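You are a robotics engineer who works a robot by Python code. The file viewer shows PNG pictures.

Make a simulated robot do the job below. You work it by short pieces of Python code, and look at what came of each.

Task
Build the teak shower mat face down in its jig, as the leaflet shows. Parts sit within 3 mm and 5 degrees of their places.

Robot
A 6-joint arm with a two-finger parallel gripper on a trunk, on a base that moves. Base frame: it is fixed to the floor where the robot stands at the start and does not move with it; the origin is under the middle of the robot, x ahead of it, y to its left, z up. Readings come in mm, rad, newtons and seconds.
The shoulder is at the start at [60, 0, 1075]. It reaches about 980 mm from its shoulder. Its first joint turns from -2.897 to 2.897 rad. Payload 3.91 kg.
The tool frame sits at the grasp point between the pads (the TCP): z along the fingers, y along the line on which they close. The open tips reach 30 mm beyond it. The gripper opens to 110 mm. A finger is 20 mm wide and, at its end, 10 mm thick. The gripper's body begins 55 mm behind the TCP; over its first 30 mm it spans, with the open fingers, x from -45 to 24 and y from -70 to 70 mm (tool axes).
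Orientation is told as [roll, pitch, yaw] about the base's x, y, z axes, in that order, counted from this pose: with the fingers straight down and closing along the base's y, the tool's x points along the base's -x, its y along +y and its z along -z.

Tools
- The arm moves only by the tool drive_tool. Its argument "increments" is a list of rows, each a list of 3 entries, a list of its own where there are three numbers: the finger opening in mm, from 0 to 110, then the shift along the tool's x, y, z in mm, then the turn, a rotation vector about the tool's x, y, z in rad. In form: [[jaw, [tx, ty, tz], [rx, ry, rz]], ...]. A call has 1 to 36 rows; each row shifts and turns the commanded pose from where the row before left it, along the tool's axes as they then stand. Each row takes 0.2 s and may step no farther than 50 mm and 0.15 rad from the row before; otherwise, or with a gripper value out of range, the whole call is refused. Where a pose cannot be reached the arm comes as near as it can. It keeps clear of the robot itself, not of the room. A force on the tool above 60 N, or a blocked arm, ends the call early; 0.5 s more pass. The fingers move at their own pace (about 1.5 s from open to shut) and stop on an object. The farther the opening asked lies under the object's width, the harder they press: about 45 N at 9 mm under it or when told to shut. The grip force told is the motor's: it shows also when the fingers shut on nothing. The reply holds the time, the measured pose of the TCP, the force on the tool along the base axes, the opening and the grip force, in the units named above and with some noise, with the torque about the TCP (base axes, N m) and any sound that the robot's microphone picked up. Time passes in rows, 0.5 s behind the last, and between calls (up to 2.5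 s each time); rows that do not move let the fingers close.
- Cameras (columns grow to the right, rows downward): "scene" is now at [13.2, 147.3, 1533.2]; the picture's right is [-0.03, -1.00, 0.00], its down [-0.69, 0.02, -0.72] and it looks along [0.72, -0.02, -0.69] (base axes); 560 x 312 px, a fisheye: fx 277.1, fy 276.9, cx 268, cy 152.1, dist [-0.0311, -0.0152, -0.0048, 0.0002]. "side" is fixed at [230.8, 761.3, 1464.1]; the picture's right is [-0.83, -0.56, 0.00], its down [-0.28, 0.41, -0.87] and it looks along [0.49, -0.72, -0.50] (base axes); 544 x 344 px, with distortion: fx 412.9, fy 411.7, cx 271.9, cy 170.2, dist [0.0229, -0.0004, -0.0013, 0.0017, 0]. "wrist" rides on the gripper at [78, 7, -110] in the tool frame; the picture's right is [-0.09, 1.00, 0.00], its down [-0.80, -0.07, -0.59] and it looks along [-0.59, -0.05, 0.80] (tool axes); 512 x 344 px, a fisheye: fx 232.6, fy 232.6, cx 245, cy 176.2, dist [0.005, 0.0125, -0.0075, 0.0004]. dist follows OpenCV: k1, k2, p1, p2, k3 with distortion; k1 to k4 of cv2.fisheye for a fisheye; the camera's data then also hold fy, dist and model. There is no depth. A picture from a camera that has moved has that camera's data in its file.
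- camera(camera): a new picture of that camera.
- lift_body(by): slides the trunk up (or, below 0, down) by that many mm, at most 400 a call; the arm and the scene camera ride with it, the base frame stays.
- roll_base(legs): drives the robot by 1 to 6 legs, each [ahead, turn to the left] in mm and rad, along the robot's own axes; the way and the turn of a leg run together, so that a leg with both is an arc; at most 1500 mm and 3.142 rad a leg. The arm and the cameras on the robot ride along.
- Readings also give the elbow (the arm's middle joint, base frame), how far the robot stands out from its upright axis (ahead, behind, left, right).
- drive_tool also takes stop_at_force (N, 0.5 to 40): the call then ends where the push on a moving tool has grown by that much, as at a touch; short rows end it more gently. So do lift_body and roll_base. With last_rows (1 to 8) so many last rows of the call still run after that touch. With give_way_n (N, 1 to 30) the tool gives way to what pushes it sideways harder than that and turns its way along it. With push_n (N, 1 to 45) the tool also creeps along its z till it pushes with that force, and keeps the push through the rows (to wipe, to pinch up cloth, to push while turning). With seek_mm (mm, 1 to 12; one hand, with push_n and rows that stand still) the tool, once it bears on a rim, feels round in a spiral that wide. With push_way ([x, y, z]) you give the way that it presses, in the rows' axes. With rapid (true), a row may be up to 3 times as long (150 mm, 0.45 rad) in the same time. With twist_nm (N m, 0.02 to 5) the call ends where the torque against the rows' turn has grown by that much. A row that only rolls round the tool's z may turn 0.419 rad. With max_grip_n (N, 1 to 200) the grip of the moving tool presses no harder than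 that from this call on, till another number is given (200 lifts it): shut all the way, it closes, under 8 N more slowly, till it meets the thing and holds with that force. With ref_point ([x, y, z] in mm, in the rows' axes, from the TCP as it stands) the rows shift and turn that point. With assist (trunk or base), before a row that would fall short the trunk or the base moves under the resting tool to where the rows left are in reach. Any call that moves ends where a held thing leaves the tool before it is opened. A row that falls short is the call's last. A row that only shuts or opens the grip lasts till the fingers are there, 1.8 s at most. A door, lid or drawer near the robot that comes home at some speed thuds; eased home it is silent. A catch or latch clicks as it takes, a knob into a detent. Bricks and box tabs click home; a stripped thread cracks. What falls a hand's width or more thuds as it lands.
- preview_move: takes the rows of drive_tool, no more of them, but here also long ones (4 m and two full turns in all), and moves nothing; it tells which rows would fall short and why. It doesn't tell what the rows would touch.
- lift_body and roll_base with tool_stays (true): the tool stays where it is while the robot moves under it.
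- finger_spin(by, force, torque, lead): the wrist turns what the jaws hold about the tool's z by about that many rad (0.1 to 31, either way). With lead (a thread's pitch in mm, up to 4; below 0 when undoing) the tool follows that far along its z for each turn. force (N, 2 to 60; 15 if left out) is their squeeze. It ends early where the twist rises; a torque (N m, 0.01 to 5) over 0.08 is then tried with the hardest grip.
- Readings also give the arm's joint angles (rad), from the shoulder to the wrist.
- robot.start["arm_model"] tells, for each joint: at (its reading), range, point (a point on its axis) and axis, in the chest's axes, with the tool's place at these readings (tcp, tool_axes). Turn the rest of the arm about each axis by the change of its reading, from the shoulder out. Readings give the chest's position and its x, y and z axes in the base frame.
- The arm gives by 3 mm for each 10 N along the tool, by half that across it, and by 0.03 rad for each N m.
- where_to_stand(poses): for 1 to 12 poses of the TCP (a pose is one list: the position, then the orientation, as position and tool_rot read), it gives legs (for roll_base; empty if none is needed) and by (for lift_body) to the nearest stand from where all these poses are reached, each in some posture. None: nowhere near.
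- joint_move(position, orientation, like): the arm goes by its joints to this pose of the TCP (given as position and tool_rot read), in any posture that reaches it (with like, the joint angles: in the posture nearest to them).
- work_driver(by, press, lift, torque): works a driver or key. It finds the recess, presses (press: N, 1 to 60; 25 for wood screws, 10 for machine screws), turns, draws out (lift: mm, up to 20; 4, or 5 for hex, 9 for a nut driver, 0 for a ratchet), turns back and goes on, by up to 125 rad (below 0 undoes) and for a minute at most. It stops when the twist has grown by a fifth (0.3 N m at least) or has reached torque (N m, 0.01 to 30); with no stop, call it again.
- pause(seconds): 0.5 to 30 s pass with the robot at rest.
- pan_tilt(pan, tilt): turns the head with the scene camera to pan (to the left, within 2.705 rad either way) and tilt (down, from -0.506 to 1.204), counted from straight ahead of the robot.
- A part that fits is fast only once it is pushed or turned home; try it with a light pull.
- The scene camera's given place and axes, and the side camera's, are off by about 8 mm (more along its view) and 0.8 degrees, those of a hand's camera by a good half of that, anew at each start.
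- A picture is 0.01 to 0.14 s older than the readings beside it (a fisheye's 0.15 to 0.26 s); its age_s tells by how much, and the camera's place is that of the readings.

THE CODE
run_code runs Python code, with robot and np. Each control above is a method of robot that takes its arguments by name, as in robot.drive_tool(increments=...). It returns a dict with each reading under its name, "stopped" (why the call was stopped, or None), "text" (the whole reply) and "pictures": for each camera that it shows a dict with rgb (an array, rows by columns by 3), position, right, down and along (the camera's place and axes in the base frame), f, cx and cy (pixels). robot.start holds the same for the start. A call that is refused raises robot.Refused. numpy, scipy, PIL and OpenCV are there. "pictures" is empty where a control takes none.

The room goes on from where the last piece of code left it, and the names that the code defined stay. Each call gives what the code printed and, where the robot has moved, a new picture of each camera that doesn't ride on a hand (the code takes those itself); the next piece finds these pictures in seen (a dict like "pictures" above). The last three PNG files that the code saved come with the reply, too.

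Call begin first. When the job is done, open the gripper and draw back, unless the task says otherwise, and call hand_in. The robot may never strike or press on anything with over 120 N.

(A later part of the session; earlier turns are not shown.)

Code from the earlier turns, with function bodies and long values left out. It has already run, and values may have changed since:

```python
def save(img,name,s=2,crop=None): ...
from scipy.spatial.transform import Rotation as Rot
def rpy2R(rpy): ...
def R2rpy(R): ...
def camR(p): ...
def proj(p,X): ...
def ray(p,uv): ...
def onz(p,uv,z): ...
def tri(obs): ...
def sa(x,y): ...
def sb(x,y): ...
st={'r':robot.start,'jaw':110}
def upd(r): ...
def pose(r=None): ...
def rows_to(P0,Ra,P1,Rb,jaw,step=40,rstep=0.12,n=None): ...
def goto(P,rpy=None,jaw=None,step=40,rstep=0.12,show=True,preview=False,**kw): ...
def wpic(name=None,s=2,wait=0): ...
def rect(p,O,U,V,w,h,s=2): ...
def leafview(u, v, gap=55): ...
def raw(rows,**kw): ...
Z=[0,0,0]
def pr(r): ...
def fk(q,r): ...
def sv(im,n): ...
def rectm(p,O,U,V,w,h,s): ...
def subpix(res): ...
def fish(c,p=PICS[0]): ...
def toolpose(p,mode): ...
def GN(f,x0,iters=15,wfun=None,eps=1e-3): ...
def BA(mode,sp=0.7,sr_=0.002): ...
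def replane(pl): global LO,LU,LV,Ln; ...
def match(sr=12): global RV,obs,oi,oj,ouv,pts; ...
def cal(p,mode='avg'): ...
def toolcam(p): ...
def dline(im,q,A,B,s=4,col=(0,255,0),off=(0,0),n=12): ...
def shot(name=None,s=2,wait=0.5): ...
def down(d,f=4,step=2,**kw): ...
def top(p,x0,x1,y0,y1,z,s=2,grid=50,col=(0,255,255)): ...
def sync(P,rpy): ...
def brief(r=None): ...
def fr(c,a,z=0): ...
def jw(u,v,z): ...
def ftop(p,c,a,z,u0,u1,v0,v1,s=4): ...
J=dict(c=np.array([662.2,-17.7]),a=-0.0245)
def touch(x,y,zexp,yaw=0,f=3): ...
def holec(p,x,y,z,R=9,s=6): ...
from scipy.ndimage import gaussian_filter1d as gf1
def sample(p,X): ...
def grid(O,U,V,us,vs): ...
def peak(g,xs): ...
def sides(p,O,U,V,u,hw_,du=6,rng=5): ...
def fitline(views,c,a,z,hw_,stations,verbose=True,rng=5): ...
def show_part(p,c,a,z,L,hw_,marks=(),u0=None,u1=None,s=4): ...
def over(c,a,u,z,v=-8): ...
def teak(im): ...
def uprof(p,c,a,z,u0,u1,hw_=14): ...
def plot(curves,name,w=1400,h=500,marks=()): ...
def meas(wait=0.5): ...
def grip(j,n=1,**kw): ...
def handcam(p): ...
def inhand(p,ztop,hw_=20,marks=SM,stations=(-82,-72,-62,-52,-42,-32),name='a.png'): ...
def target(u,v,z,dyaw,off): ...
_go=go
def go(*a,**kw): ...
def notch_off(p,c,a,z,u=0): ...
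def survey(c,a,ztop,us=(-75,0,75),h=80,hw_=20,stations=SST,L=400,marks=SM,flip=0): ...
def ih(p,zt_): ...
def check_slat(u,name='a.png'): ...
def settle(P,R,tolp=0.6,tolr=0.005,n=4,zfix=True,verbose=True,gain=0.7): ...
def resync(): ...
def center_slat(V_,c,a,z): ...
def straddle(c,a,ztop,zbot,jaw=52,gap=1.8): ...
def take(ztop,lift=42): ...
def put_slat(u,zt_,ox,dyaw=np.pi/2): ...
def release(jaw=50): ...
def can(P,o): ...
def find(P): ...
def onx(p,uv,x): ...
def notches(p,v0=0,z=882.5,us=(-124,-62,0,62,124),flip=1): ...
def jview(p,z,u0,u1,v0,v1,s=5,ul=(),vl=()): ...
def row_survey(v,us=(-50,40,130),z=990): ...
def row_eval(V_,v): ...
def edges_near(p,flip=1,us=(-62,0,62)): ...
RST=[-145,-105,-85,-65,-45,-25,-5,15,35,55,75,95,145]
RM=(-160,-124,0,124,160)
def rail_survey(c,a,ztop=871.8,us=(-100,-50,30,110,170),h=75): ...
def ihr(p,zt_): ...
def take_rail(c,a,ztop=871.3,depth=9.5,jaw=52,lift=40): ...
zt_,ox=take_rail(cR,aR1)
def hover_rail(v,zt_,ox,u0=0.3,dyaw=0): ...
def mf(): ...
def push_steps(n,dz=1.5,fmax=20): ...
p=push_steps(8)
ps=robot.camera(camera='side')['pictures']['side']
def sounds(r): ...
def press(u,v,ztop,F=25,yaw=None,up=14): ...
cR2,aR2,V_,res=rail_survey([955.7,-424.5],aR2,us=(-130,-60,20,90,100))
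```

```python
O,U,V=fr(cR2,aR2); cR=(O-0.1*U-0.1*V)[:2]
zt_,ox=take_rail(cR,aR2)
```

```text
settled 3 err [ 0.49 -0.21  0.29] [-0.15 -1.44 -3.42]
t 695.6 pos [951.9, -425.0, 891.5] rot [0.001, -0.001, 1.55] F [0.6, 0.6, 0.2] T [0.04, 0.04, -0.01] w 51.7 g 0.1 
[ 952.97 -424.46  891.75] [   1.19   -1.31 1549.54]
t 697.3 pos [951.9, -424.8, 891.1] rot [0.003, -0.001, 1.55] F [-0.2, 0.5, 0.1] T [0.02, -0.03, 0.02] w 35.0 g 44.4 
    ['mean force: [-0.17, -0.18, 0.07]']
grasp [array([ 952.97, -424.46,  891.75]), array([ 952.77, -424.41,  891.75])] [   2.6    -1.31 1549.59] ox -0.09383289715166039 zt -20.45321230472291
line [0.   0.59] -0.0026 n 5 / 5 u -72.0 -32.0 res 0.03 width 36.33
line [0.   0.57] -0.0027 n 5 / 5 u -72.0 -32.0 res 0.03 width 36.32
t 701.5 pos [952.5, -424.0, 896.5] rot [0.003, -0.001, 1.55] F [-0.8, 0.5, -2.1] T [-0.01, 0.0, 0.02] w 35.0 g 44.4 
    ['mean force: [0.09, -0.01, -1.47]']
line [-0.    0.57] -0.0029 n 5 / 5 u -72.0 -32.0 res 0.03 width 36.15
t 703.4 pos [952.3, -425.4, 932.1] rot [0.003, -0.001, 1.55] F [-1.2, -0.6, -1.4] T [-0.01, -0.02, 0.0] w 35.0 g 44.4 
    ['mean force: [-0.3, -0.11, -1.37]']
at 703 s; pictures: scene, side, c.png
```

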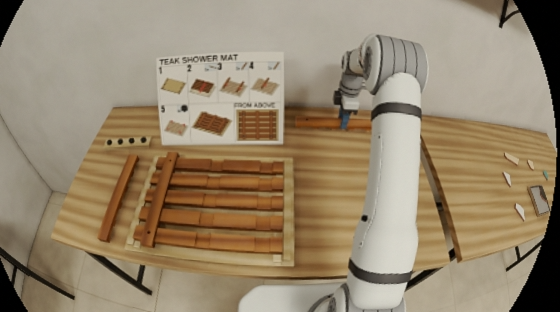

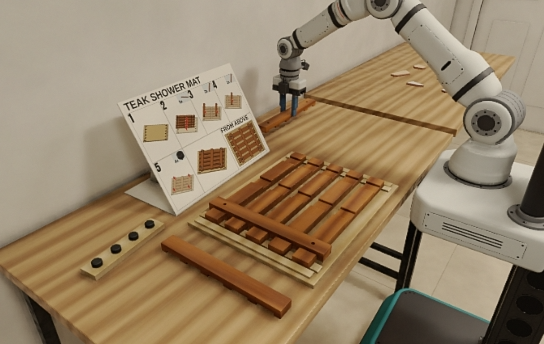

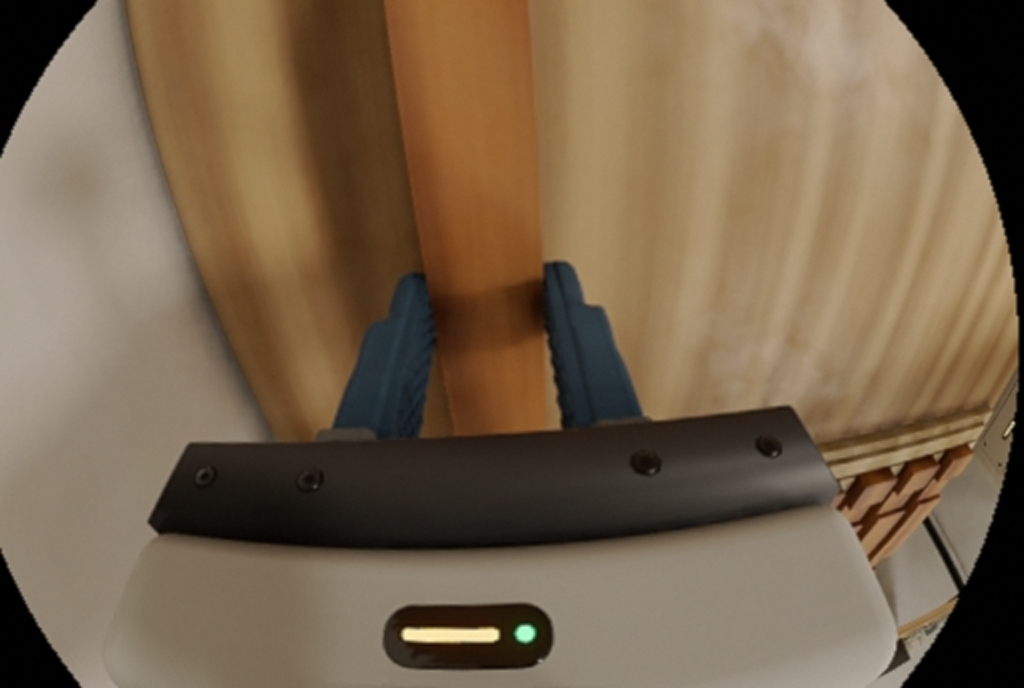

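```python
go([760,-440,934],step=10,show=False)
go([680,-400,936],[0,0,J['a']],step=10,rstep=0.04,show=False)
p,Pt=hover_rail(-150,zt_,ox,u0=0.3)
r=go(st['cmd'][0]-[0,0,16],step=1,stop_at_force=6,show=False)
p=shot('c.png'); brief(); print('at',p['P'],R2rpy(p['R'])*1000,'want',Pt[:2],890.3-zt_); ihr(p,zt_+.5)
ps=robot.camera(camera='side')['pictures']['side']; save(ps['rgb'],'b.png',7,(250,120,420,230))
```

```text
settled 1 err [-0.24  0.11  0.  ] [ 3.09  0.06 -1.37]
settled 0 err [0.28 0.29 1.  ] [ 2.68 -0.09 -1.69]
line [-0.    0.48] -0.0082 n 5 / 5 u -72.0 -32.0 res 0.07 width 36.75
t 726.0 pos [659.2, -167.8, 922.9] rot [-0.004, 0.0, -0.023] F [0.3, 0.2, -1.6] T [-0.03, 0.02, -0.01] w 35.0 g 43.9 
    ['mean force: [0.12, 0.11, -1.18]']
t 729.5 pos [659.9, -168.6, 913.2] rot [-0.004, 0.0, -0.023] F [-0.3, -0.5, 0.2] T [0.01, -0.02, -0.06] w 35.0 g 45.0 STOP: stopped in row 15: the force on the tool changed by as much as was asked; the commanded pose now lies on the row's line, as far along as the tool got
t 730.0 pos [659.9, -168.6, 913.2] rot [-0.004, 0.0, -0.023] F [0.5, -0.2, 0.9] T [0.04, 0.01, -0.09] w 35.0 g 44.0 
    ['mean force: [0.25, 0.11, 0.9]']
at [ 660.03 -168.26  912.89] [ -2.57   0.08 -22.99] want [ 658.92 -167.66] 910.7532123047229
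line [0.   1.01] 0.0096 n 5 / 5 u -72.0 -32.0 res 0.12 width 35.56
at 730 s; pictures: scene, side, c.png, b.png
```

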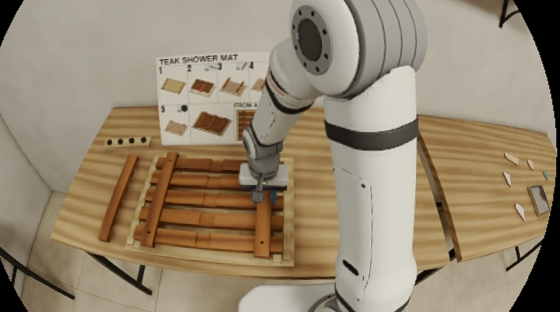

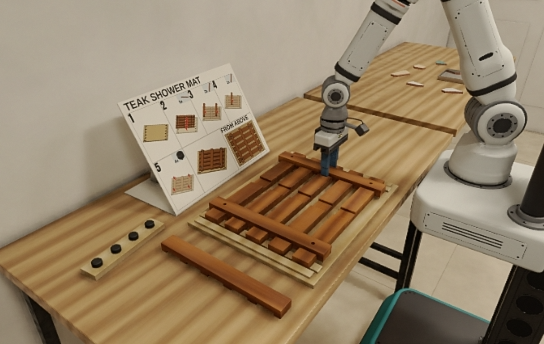

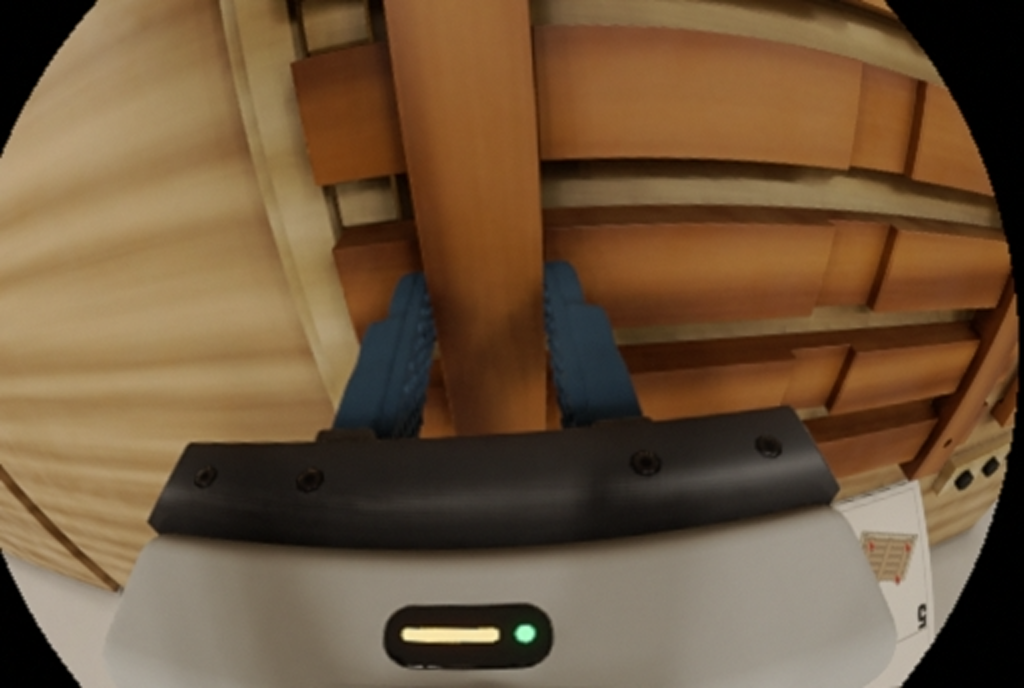

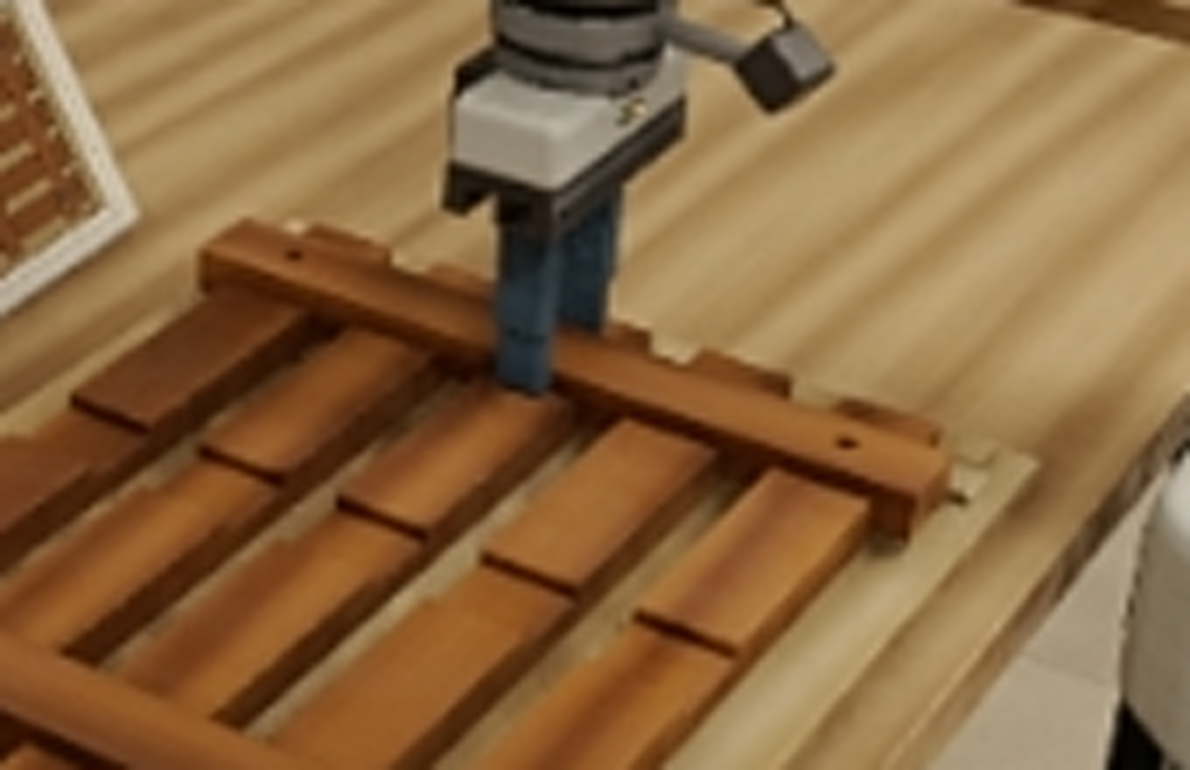

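```python
p=push_steps(4,fmax=10); ihr(p,zt_+.5)
go([*st['cmd'][0][:2],p['P'][2]],step=2,show=False)
grip(50,2); go(st['cmd'][0]+[0,0,25],step=5,show=False)
go(st['cmd'][0],jaw=0,hold=2,show=False)
for u in(100,0,-95): press(u,-150,891,up=16)
ps=robot.camera(camera='side')['pictures']['side']; save(ps['rgb'],'b.png',7,(250,120,420,230))
```

```text
0 cmd z 911.7 [ 660.03 -168.27  912.89] [ -1.2    0.12 -23.  ] F [-0.18 -0.19  3.18] T [0.04, 0.01, -0.06] []
1 cmd z 910.2 [ 659.99 -168.26  912.89] [ -1.18   0.05 -23.  ] F [-0.73 -0.77  8.8 ] T [0.01, 0.04, -0.06] []
2 cmd z 908.7 [ 660.   -168.26  912.9 ] [ -1.18  -0.04 -23.  ] F [-0.45 -0.84 11.54] T [0.06, 0.1, -0.06] []
line [-0.    0.94] 0.0085 n 5 / 5 u -72.0 -32.0 res 0.11 width 35.55
t 735.2 pos [660.0, -168.6, 913.2] rot [-0.004, 0.0, -0.023] F [-0.1, -0.4, 0.1] T [0.01, 0.02, -0.02] w 50.1 g 0.0 
    ['mean force: [0.14, -0.12, 0.44]']
press 100 -150 touch 889.8 pressed 889.6 F [-1.69 -1.12 22.28] []
press 0 -150 touch 890.4 pressed 890.3 F [-1.22 -1.09 25.16] []
press -95 -150 touch 891.0 pressed 890.9 F [-0.89 -0.99 28.01] []
at 765 s; pictures: scene, side, b.png
```

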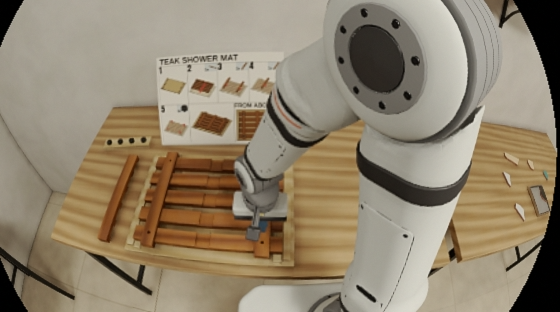

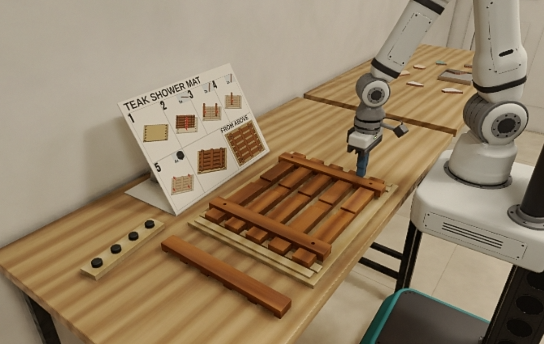

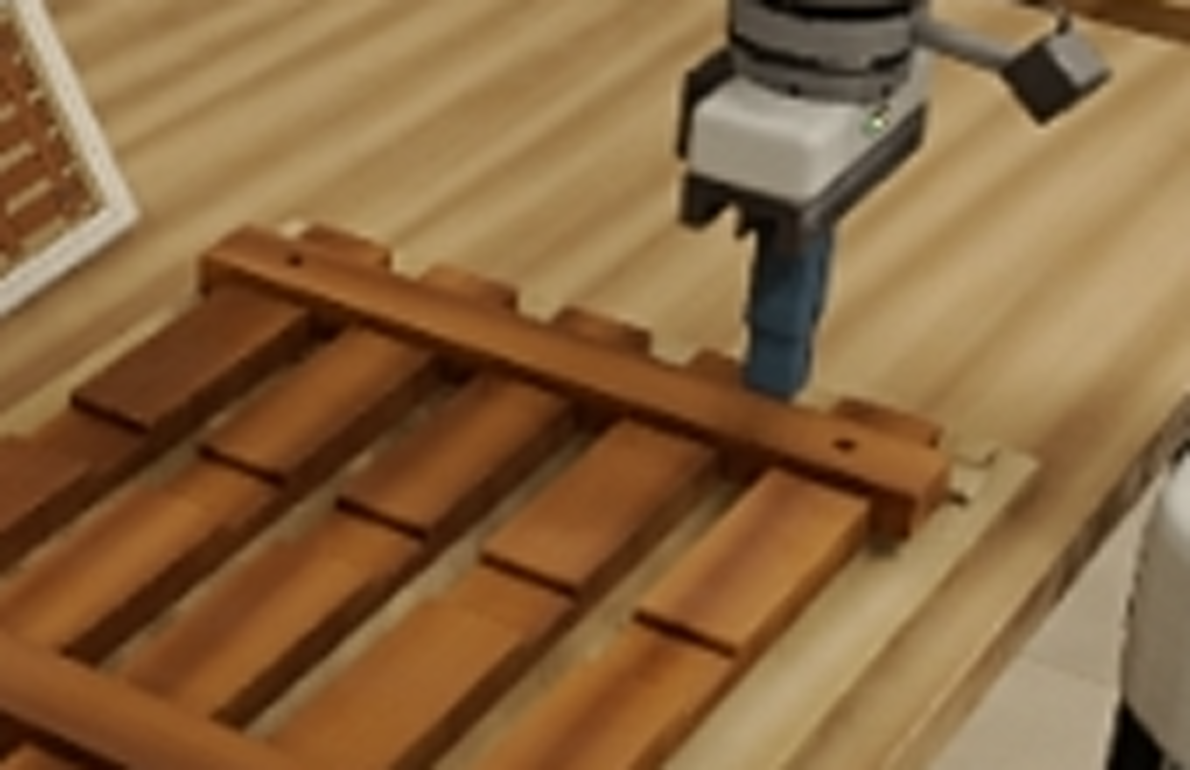

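```python
go(st['cmd'][0]+[40,0,60],show=False)
go([680,-340,1100],[0,0,0],jaw=110,show=False)
r=upd(robot.roll_base(legs=[[-115,0],[0,-np.pi/2],[-535,0],[0,np.pi/2]])); print(r['text'])
```

```text
t: 780.6
position: [563.0, 183.8, 1099.8]
tool_rot: [0.001, -0.003, -0.01]
ft_force: [0.2, -0.4, 0.1]
wrist_torque: [-0.04, -0.02, 0.0]
width: 110.0
grip_force: 0.1
joint angles: [0.01, 0.0, 0.0, 2.15, 0.0, 0.991, -0.002]
elbow: [233.9, 187.2, 1474.6]
trunk travel left (down, up): [-500.0, 110.0]
robot x, y, heading: [132.6, 189.9, -0.002]
stands out: [473.0, 260.0, 263.0, 263.0]
chest position: [135.7, 187.5, 1075.1]
chest axes: [[1.0, -0.0019, 0.0002], [0.0019, 1.0, -0.0003], [-0.0002, 0.0003, 1.0]]
head pan, tilt: [0.002, 0.848]
at 781 s; pictures: scene, side
```

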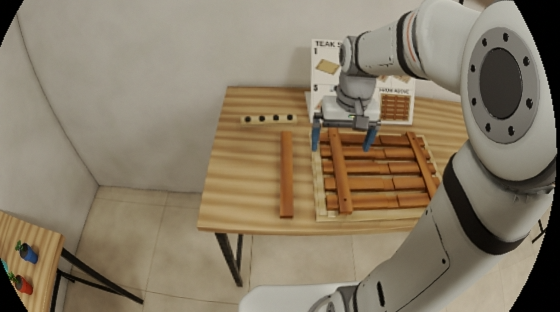

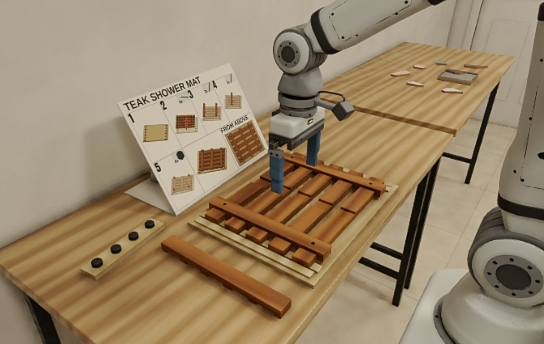

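```python
r=upd(robot.roll_base(legs=[[25,0]])); print(r['chest position'])
sync([640,280,1040],[0,0,0]); brief()
p1=shot(); go([780,320,1010],show=False); p2=shot('b.png',2.5)
sv(np.hstack([top(p1,480,960,210,470,872,2.4,20),top(p2,480,960,210,470,872,2.4,20)]),'a.png')
```

```text
[163.0, 187.7, 1074.9]
t 783.6 pos [639.7, 280.0, 1040.8] rot [0.0, -0.001, -0.004] F [0.3, 0.0, 1.2] T [-0.01, 0.0, -0.01] w 110.0 g 0.0
at 786 s; pictures: scene, side, b.png, a.png
```

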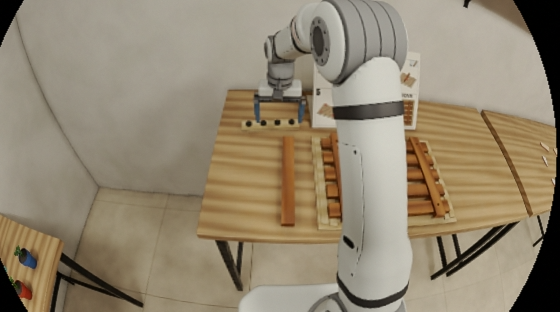

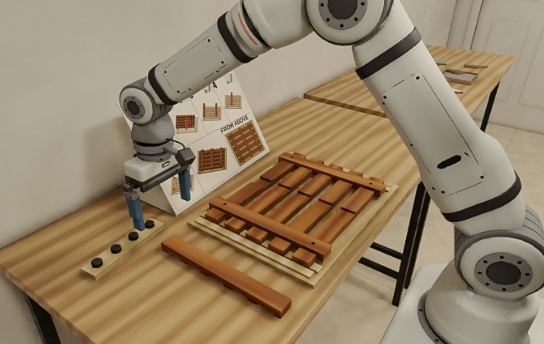

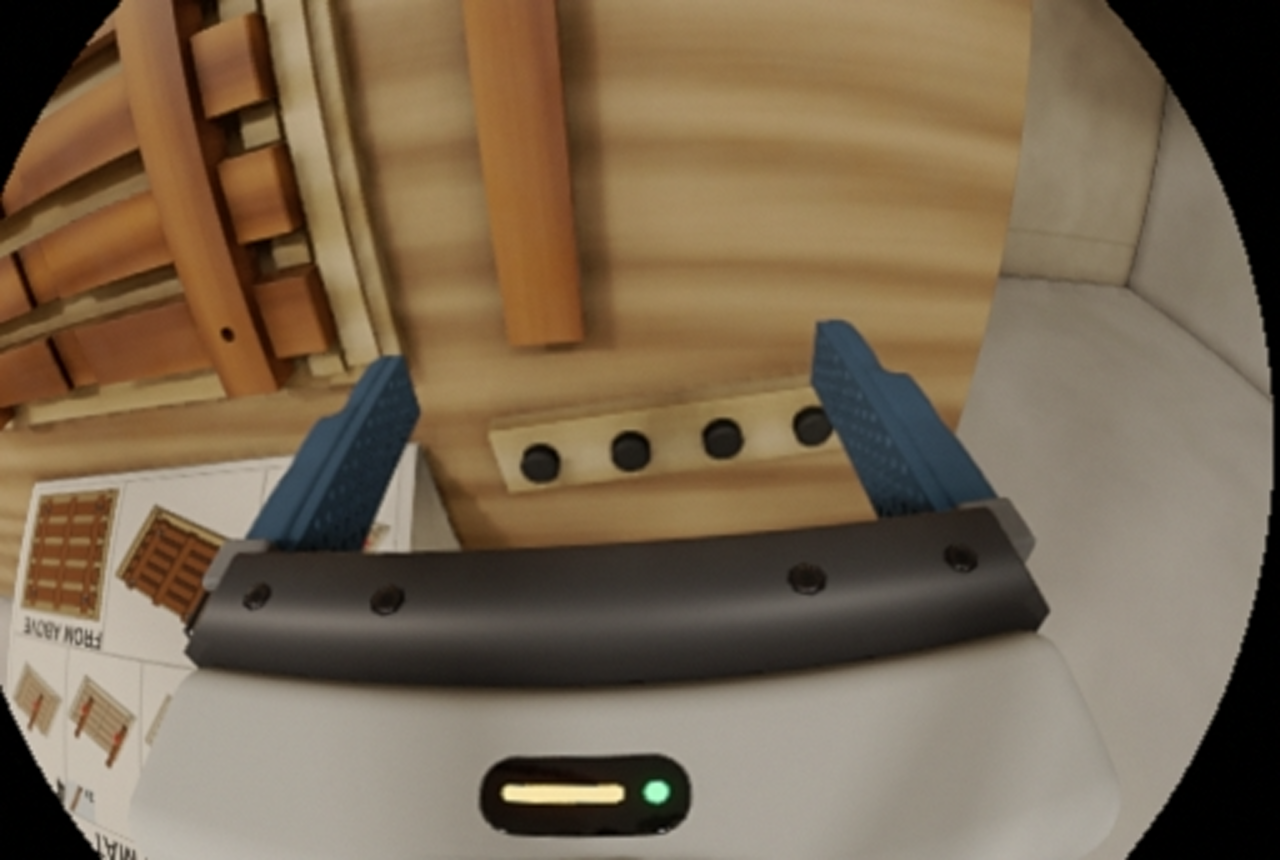

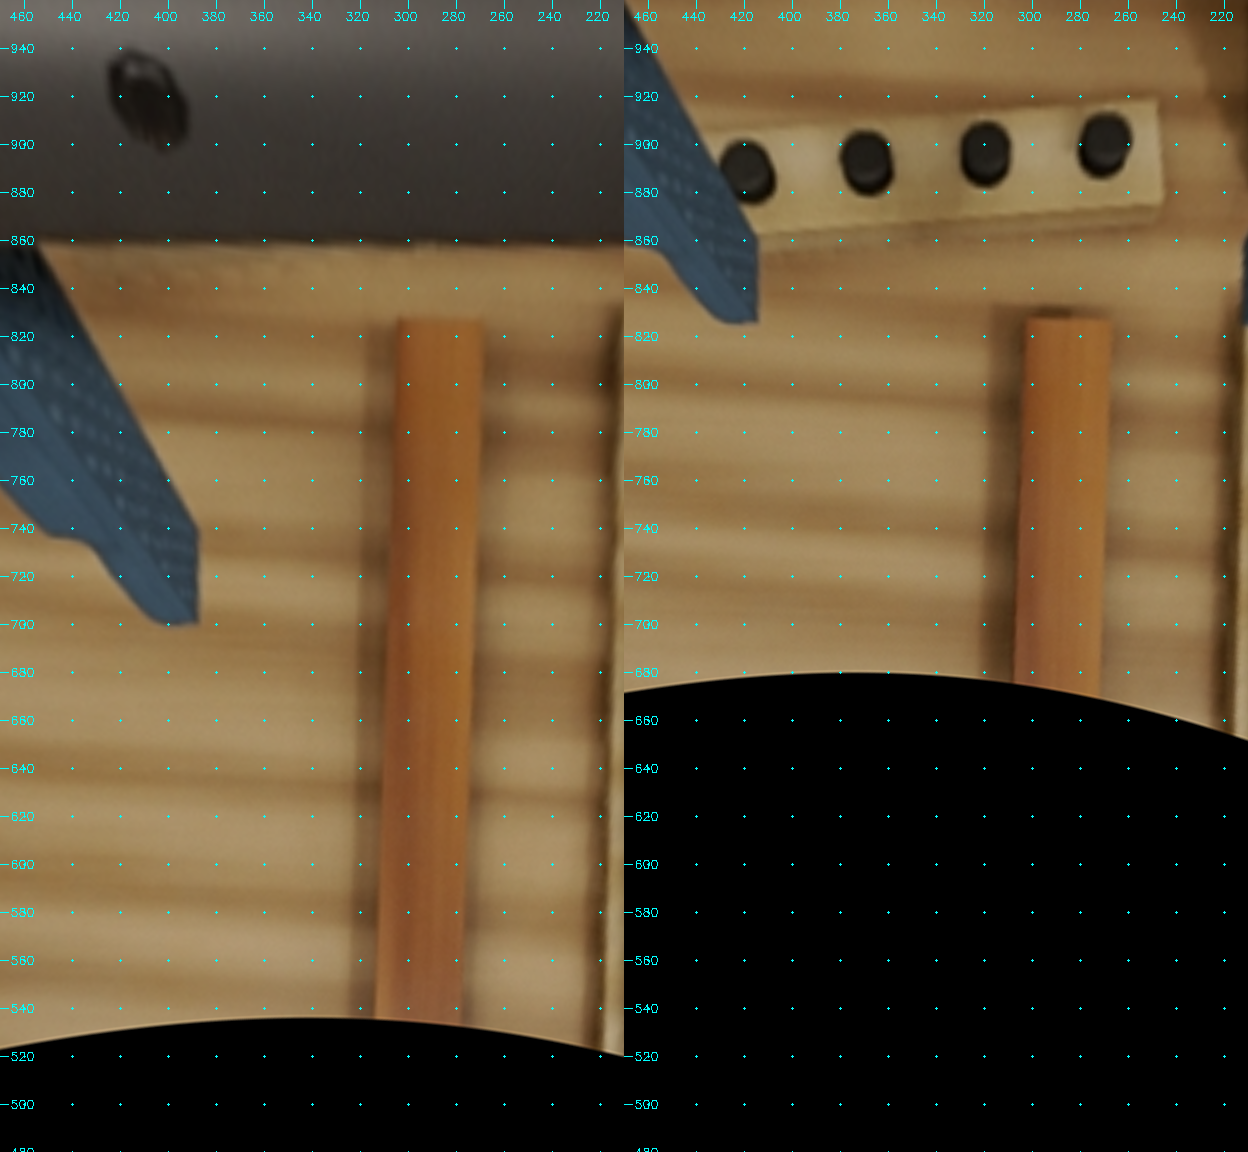

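```python
c=np.array([667,290.]);a=-0.035;V_=[]
for u in(-82,-76,0,90,130,170):
    go(over(c,a,u,948),[0,0,a],jaw=110,show=False); V_.append(shot())
cR3,aR3=fitline(V_,c,a,871.8,18,RST,rng=7); cR3,aR3=fitline(V_,cR3,aR3,871.8,18,RST)
E={-1:[],1:[]}
for p in V_:
    for sg in(-1,1):
        us,im,m=uprof(p,cR3,aR3,871.8,sg*160-6,sg*160+6,12)
        if m.all():
            e=peak(-sg*np.gradient(gf1(teak(im),2.5)),us); E[sg].append(e); print(sg,np.round(p['position']),round(e,2))
sv(np.hstack([show_part(p,cR3,aR3,871.8,320,18,RM,s=3) for p in V_]),'a.png')
```

```text
line [667.04 291.26] -0.0314 n 36 / 36 u -145.0 145.0 res 0.26 width 36.26
line [667.04 291.26] -0.0314 n 36 / 36 u -145.0 145.0 res 0.26 width 36.26
-1 [ 512.  294. 1055.] -159.34
-1 [ 516.  294. 1056.] -160.13
1 [ 682.  289. 1056.] 159.75
1 [ 723.  287. 1056.] 161.23
1 [ 763.  287. 1056.] 161.77
at 794 s; pictures: scene, side, a.png
```

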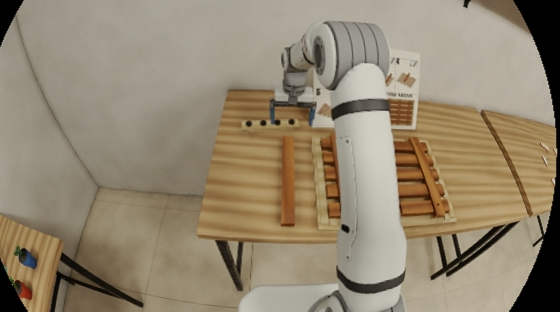

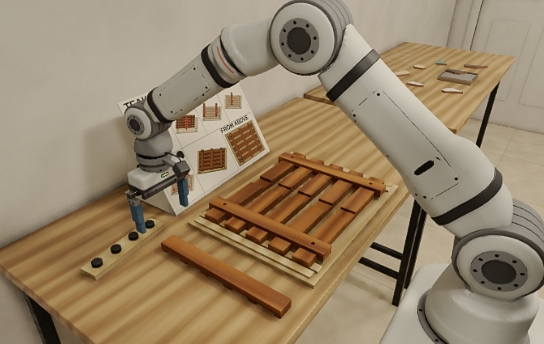

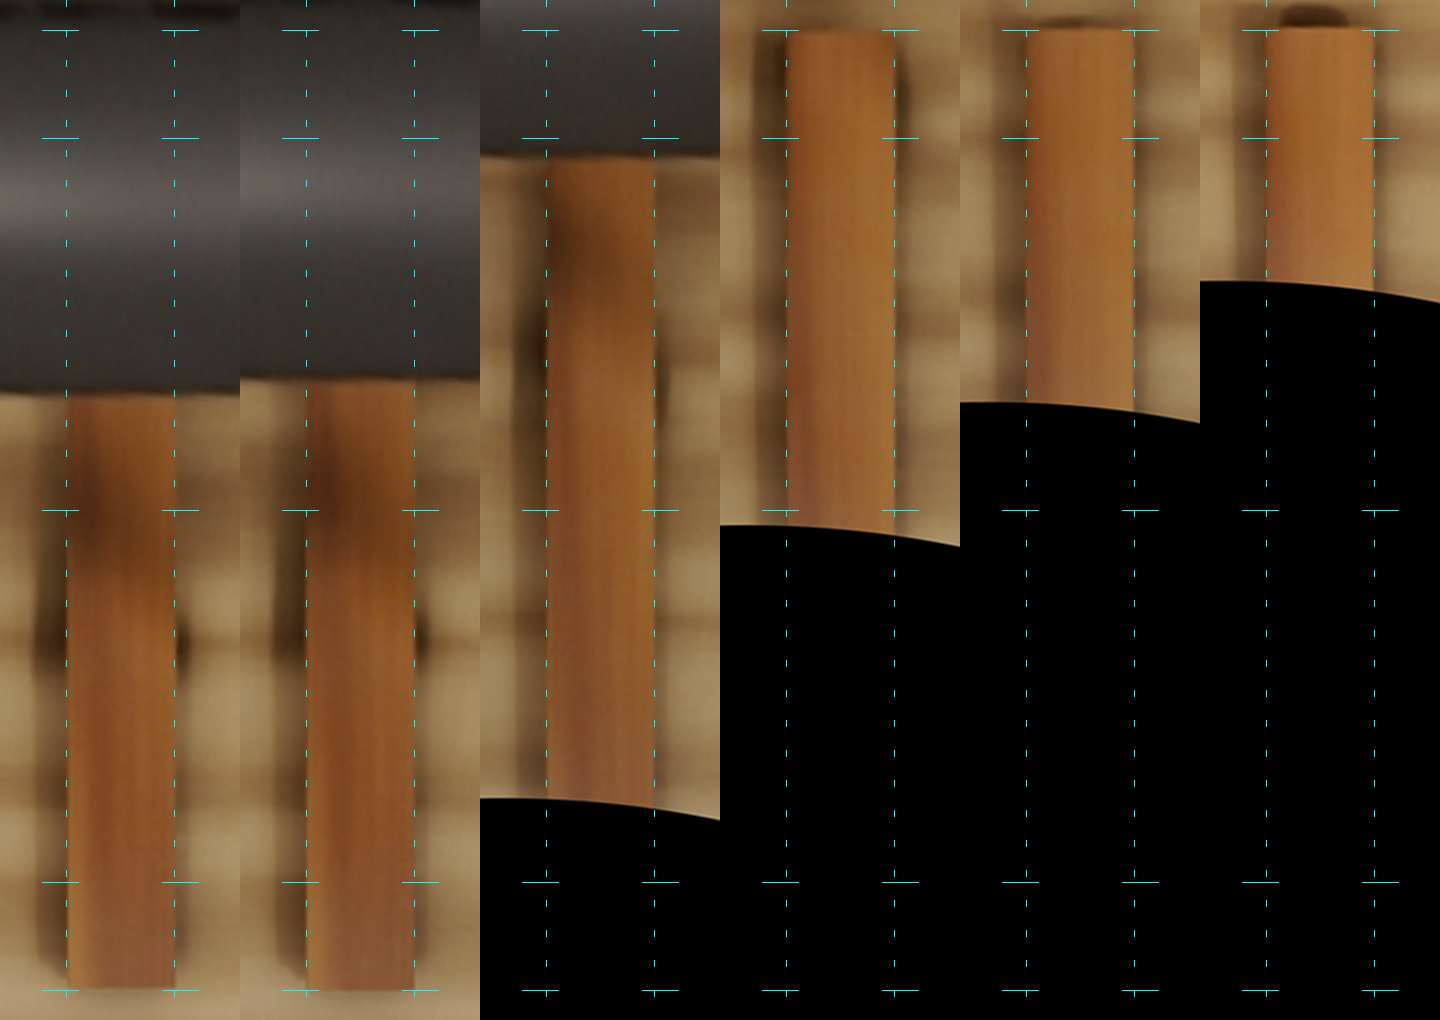

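```python
O,U,V=fr(cR3,aR3); cR=(O+0.5*U-0.6*V)[:2]
HOLES={}
def hole_views(u,v,dus=(10,35,60),z=955):
    out=[]
    for du in dus:
        go(jw(u+du,v-8,z),[0,0,J['a']],jaw=110,show=False); p=shot(); X=jw(u,v,890.7)
        Xh,d=holec(p,X[0],X[1],890.7,R=10); O,U,V=fr(J['c'],J['a']); out.append([(Xh-O)@U,(Xh-O)@V,d])
    out=np.array(out); print(u,v,out.tolist().__repr__()[:0],np.round(out,2).tolist(),out.mean(0)); return out
go(st['cmd'][0]+[-60,0,20],show=False)
for u,v in[(124,150),(-124,150),(-124,-150),(124,-150)]: HOLES[u,v]=hole_views(u,v)
```

```text
124 150  [[123.05, 149.92, 7.49], [124.02, 150.06, 7.56], [124.02, 150.79, 7.76]] [123.69 150.25   7.6 ]
-124 150  [[-123.94, 151.29, 7.68], [-123.8, 149.77, 7.85], [-124.78, 150.65, 7.86]] [-124.17  150.57    7.79]
-124 -150  [[-124.02, -149.26, 7.69], [-123.97, -149.67, 7.72], [-123.92, -149.16, 8.06]] [-123.97 -149.36    7.82]
124 -150  [[123.51, -150.55, 6.92], [122.88, -150.59, 7.13], [123.64, -149.83, 7.76]] [ 123.34 -150.32    7.27]
at 814 s; pictures: scene, side
```

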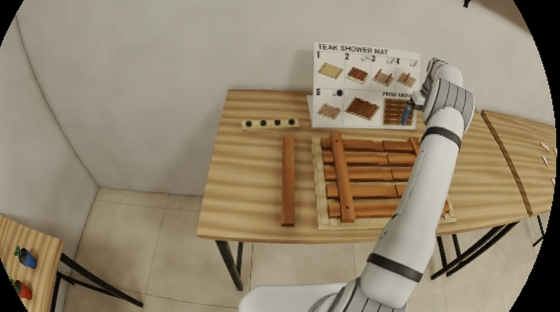

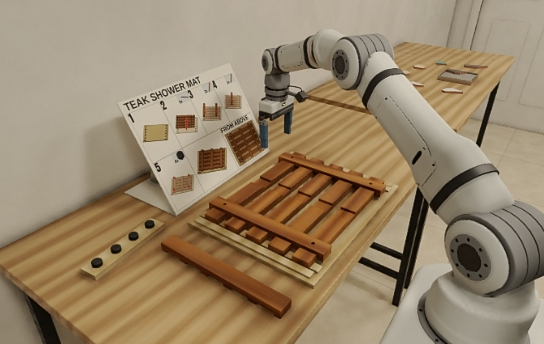

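```python
go([700,0,980],show=False); go([*cR,970],[0,0,aR3],show=False); resync()
zt_,ox=take_rail(cR,aR3,lift=50)
```

```text
settled 1 err [-0.63 -0.51  0.76] [-3.1  -3.87 -0.97]
t 823.0 pos [669.0, 290.5, 893.2] rot [0.003, 0.004, -0.031] F [0.5, 0.6, 0.6] T [0.05, -0.02, -0.01] w 51.9 g 0.0 
[669.2  290.85 893.34] [  2.8    3.95 -30.36]
t 825.7 pos [667.7, 291.2, 891.6] rot [0.003, 0.004, -0.031] F [-0.4, -0.4, 1.6] T [-0.01, 0.03, -0.04] w 35.1 g 44.4 
    ['mean force: [-0.34, -0.01, 0.23]']
grasp [array([667.79, 290.9 , 892.28]), array([667.97, 290.92, 891.97])] [  2.76   4.2  -30.63] ox -0.34707643866720483 zt -20.82186320848359
line [-0.    0.69] -0.0013 n 5 / 5 u -72.0 -32.0 res 0.01 width 36.35
line [0.   0.71] -0.0005 n 5 / 5 u -72.0 -32.0 res 0.01 width 36.31
t 830.1 pos [668.5, 291.2, 896.5] rot [0.003, 0.004, -0.031] F [-1.2, 0.4, -2.4] T [-0.02, 0.01, 0.01] w 35.1 g 44.4 
    ['mean force: [-0.09, 0.04, -1.14]']
line [0.   0.68] -0.001 n 5 / 5 u -72.0 -32.0 res 0.01 width 36.2
t 832.1 pos [669.2, 291.1, 941.9] rot [0.003, 0.004, -0.031] F [-0.9, 0.0, -1.0] T [0.03, 0.05, 0.01] w 35.1 g 44.5 
    ['mean force: [-0.27, -0.5, -1.36]']
at 832 s; pictures: scene, side, c.png
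```

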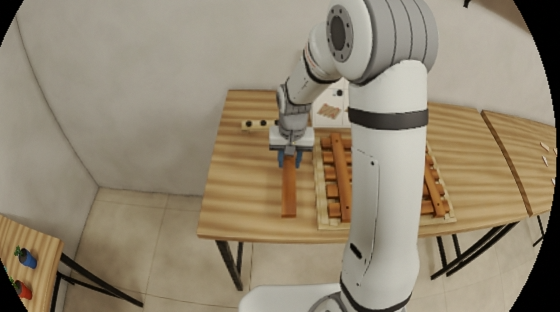

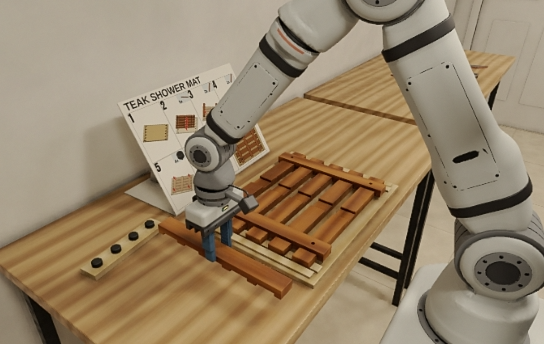

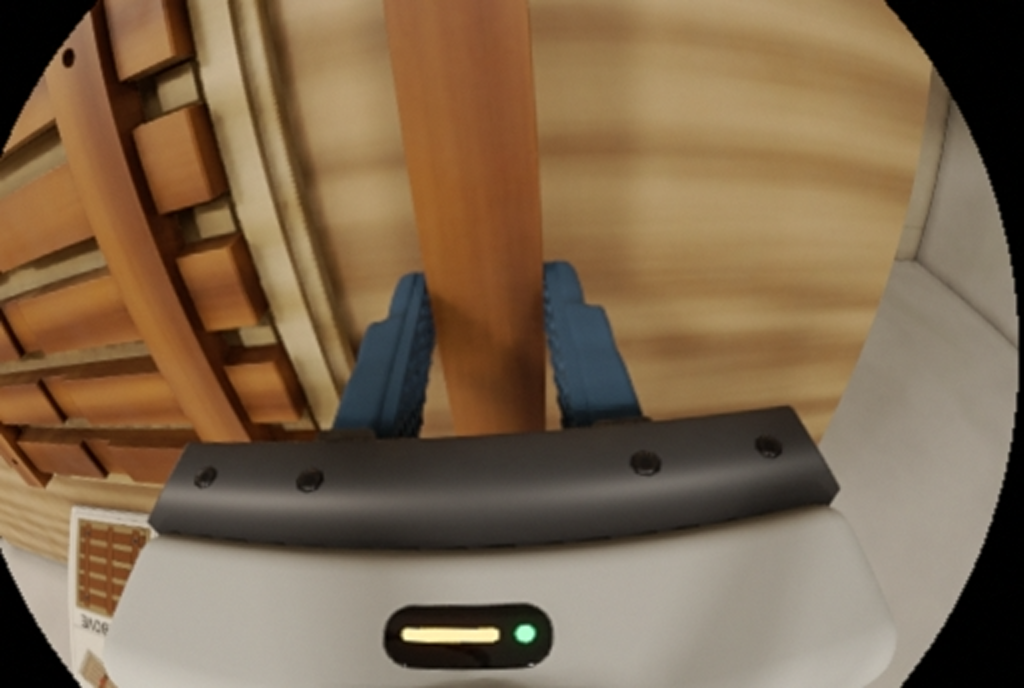

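```python
go(st['cmd'][0]+[0,0,4],show=False)
p,Pt=hover_rail(-0.2,zt_,ox,u0=0.0,dyaw=-0.002)
r=go(st['cmd'][0]-[0,0,16],step=1,stop_at_force=6,show=False)
p=shot('c.png'); brief(); print('at',p['P'],R2rpy(p['R'])*1000,'want',Pt[:2],890.3-zt_); ihr(p,zt_+.5)
ps=robot.camera(camera='side')['pictures']['side']; save(ps['rgb'],'b.png',7,(220,140,390,250))
```

```text
settled 1 err [-0.8 -0.4  0. ] [-2.6  -2.6   4.12]
settled 4 err [ 0.21 -0.81  0.38] [-1.22 -3.    4.23]
line [-0.    0.67] -0.0004 n 5 / 5 u -72.0 -32.0 res 0.02 width 36.97
t 848.2 pos [662.4, -17.4, 924.0] rot [0.0, 0.001, -0.031] F [0.3, 0.0, -1.6] T [0.03, 0.03, 0.05] w 35.1 g 44.5 
    ['mean force: [0.38, 0.04, -0.94]']
t 851.2 pos [662.0, -17.3, 915.8] rot [0.0, 0.0, -0.028] F [-0.4, -0.1, -1.0] T [-0.01, 0.02, 0.02] w 35.1 g 44.8 STOP: stopped in row 12: the force on the tool changed by as much as was asked; the commanded pose now lies on the row's line, as far along as the tool got
t 851.7 pos [661.9, -17.3, 915.9] rot [0.0, 0.0, -0.028] F [-0.6, -0.3, -2.0] T [0.01, -0.01, 0.0] w 35.1 g 44.1 
    ['mean force: [0.25, -0.43, -1.0]']
at [661.98 -17.13 916.39] [  0.23   0.03 -26.98] want [662.54 -17.91] 911.1218632084835
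line [0.   0.66] -0.0005 n 5 / 5 u -72.0 -32.0 res 0.03 width 37.05
at 852 s; pictures: scene, side, c.png, b.png
```

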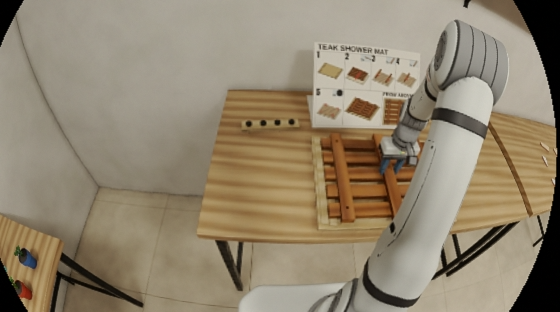

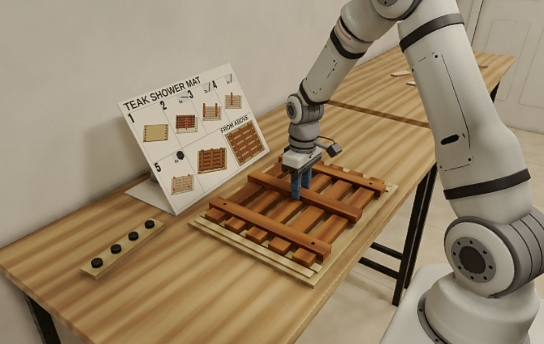

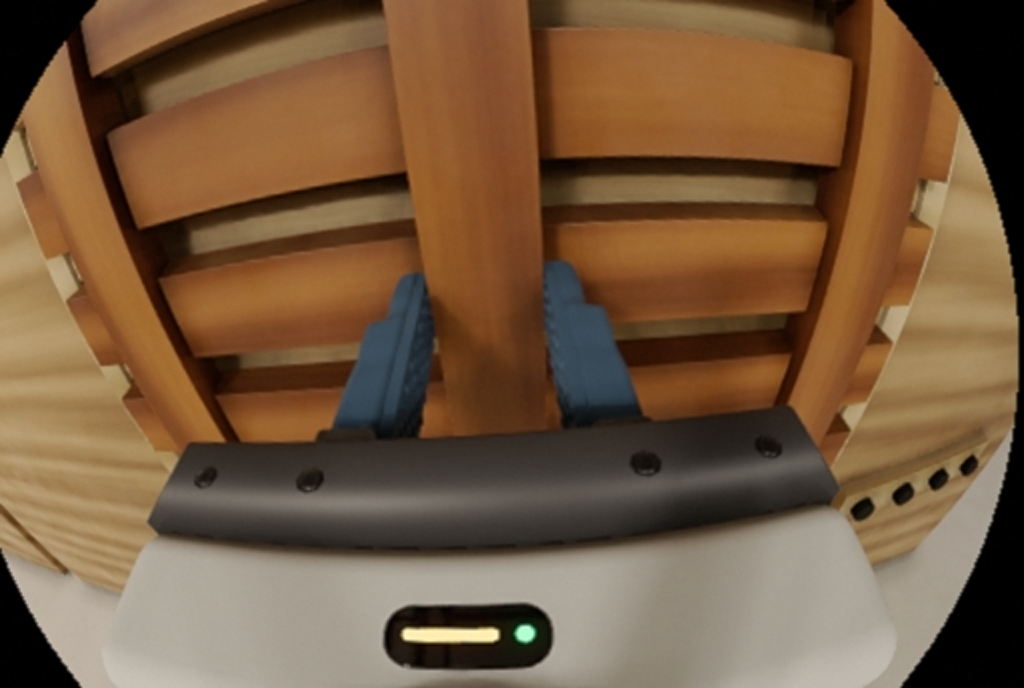

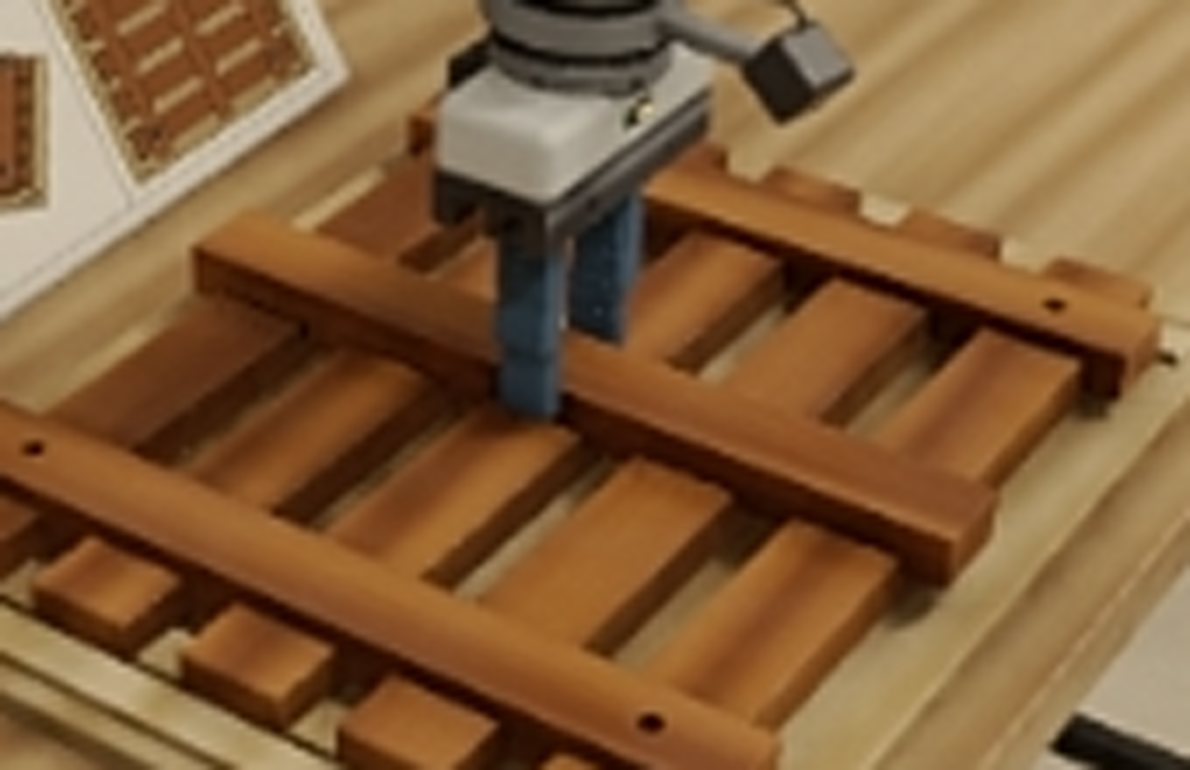

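```python
p=push_steps(8,fmax=14); ihr(p,zt_+.5)
```

```text
0 cmd z 914.3 [662.08 -17.46 916.42] [  0.31   3.81 -25.74] F [-0.08 -2.49  1.96] T [-0.04, 0.15, 0.05] []
1 cmd z 912.8 [662.07 -17.52 916.4 ] [  2.14   3.95 -25.77] F [-0.26 -0.19  4.94] T [0.03, 0.15, 0.03] []
2 cmd z 911.3 [662.09 -17.5  916.36] [  0.83   3.79 -25.72] F [-0.87 -2.68  9.86] T [0.04, 0.18, 0.03] []
3 cmd z 909.8 [662.1  -17.51 916.37] [  0.81   3.72 -25.74] F [-0.61 -2.83 11.76] T [0.05, 0.24, 0.05] []
4 cmd z 908.3 [662.11 -17.51 916.33] [  0.81   3.08 -25.74] F [-1.1  -2.52 16.64] T [0.08, 0.23, 0.1] []
line [0.   0.71] 0.001 n 5 / 5 u -72.0 -32.0 res 0.02 width 37.02
at 858 s; pictures: scene, side
```

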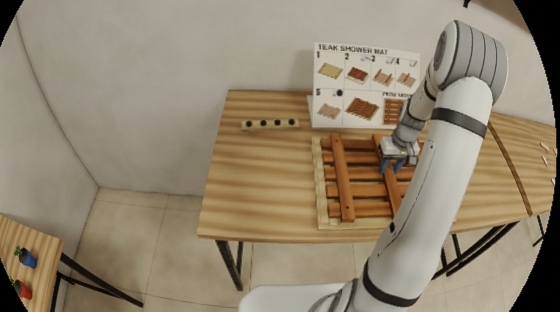

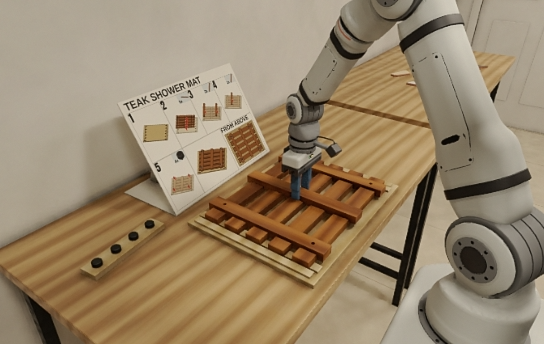

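```python
def stp(d,dyaw=0):
    P,R=st['cmd']; r=go(P+np.array(d,float),Rot.from_rotvec([0,0,dyaw]).as_matrix()@R,step=1.0,show=False)
    F=mf(); p=cal(wpic()); print('cmd',st['cmd'][0],p['P'],R2rpy(p['R'])*1000,'F',F,'T',st['r']['wrist_torque'],sounds(r)); return p,F
p,F=stp([0,0,6])
for i in range(3):
    p,F=stp([0,-0.7,0])
    if p['P'][2]<915.3 or F[1]>1.0: break
```

```text
cmd [661.95 -16.16 914.3 ] [662.1  -17.53 916.37] [  2.12   3.7  -25.81] F [-0.05 -0.18  2.38] T [0.02, 0.11, 0.05] []
cmd [661.95 -16.86 914.3 ] [662.1  -17.58 916.37] [  2.12   3.68 -25.83] F [ 0.1  -0.27  2.97] T [0.04, 0.07, 0.04] []
cmd [661.95 -17.56 914.3 ] [662.46 -18.27 915.99] [  2.92   2.67 -26.86] F [0.15 1.91 3.29] T [0.03, 0.07, 0.03] []
at 862 s; pictures: scene, side
```

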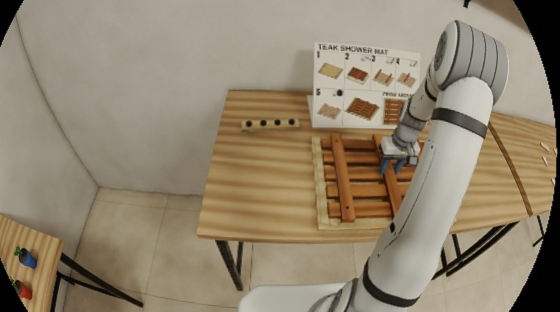

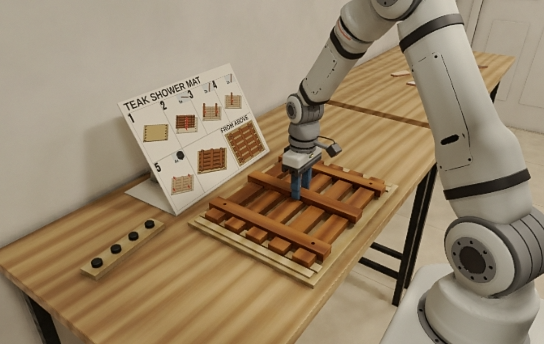

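```python
p,F=stp([0,0.3,-1])
for i in range(4):
    p,F=stp([-0.7,0,0])
    if p['P'][2]<914.6 or F[0]>3: break
```

```text
cmd [661.95 -17.26 913.3 ] [662.41 -18.3  916.  ] [  2.64   2.14 -26.76] F [-0.25 -0.05  5.63] T [0.06, 0.06, 0.05] []
cmd [661.25 -17.26 913.3 ] [662.38 -18.25 916.01] [  2.59   1.98 -26.77] F [2.38 0.3  5.23] T [0.05, 0.18, 0.02] []
cmd [660.55 -17.26 913.3 ] [661.17 -17.85 915.66] [  2.37   2.01 -26.4 ] F [3.71 0.54 5.11] T [-0.02, 0.35, -0.03] []
at 866 s; pictures: scene, side
```

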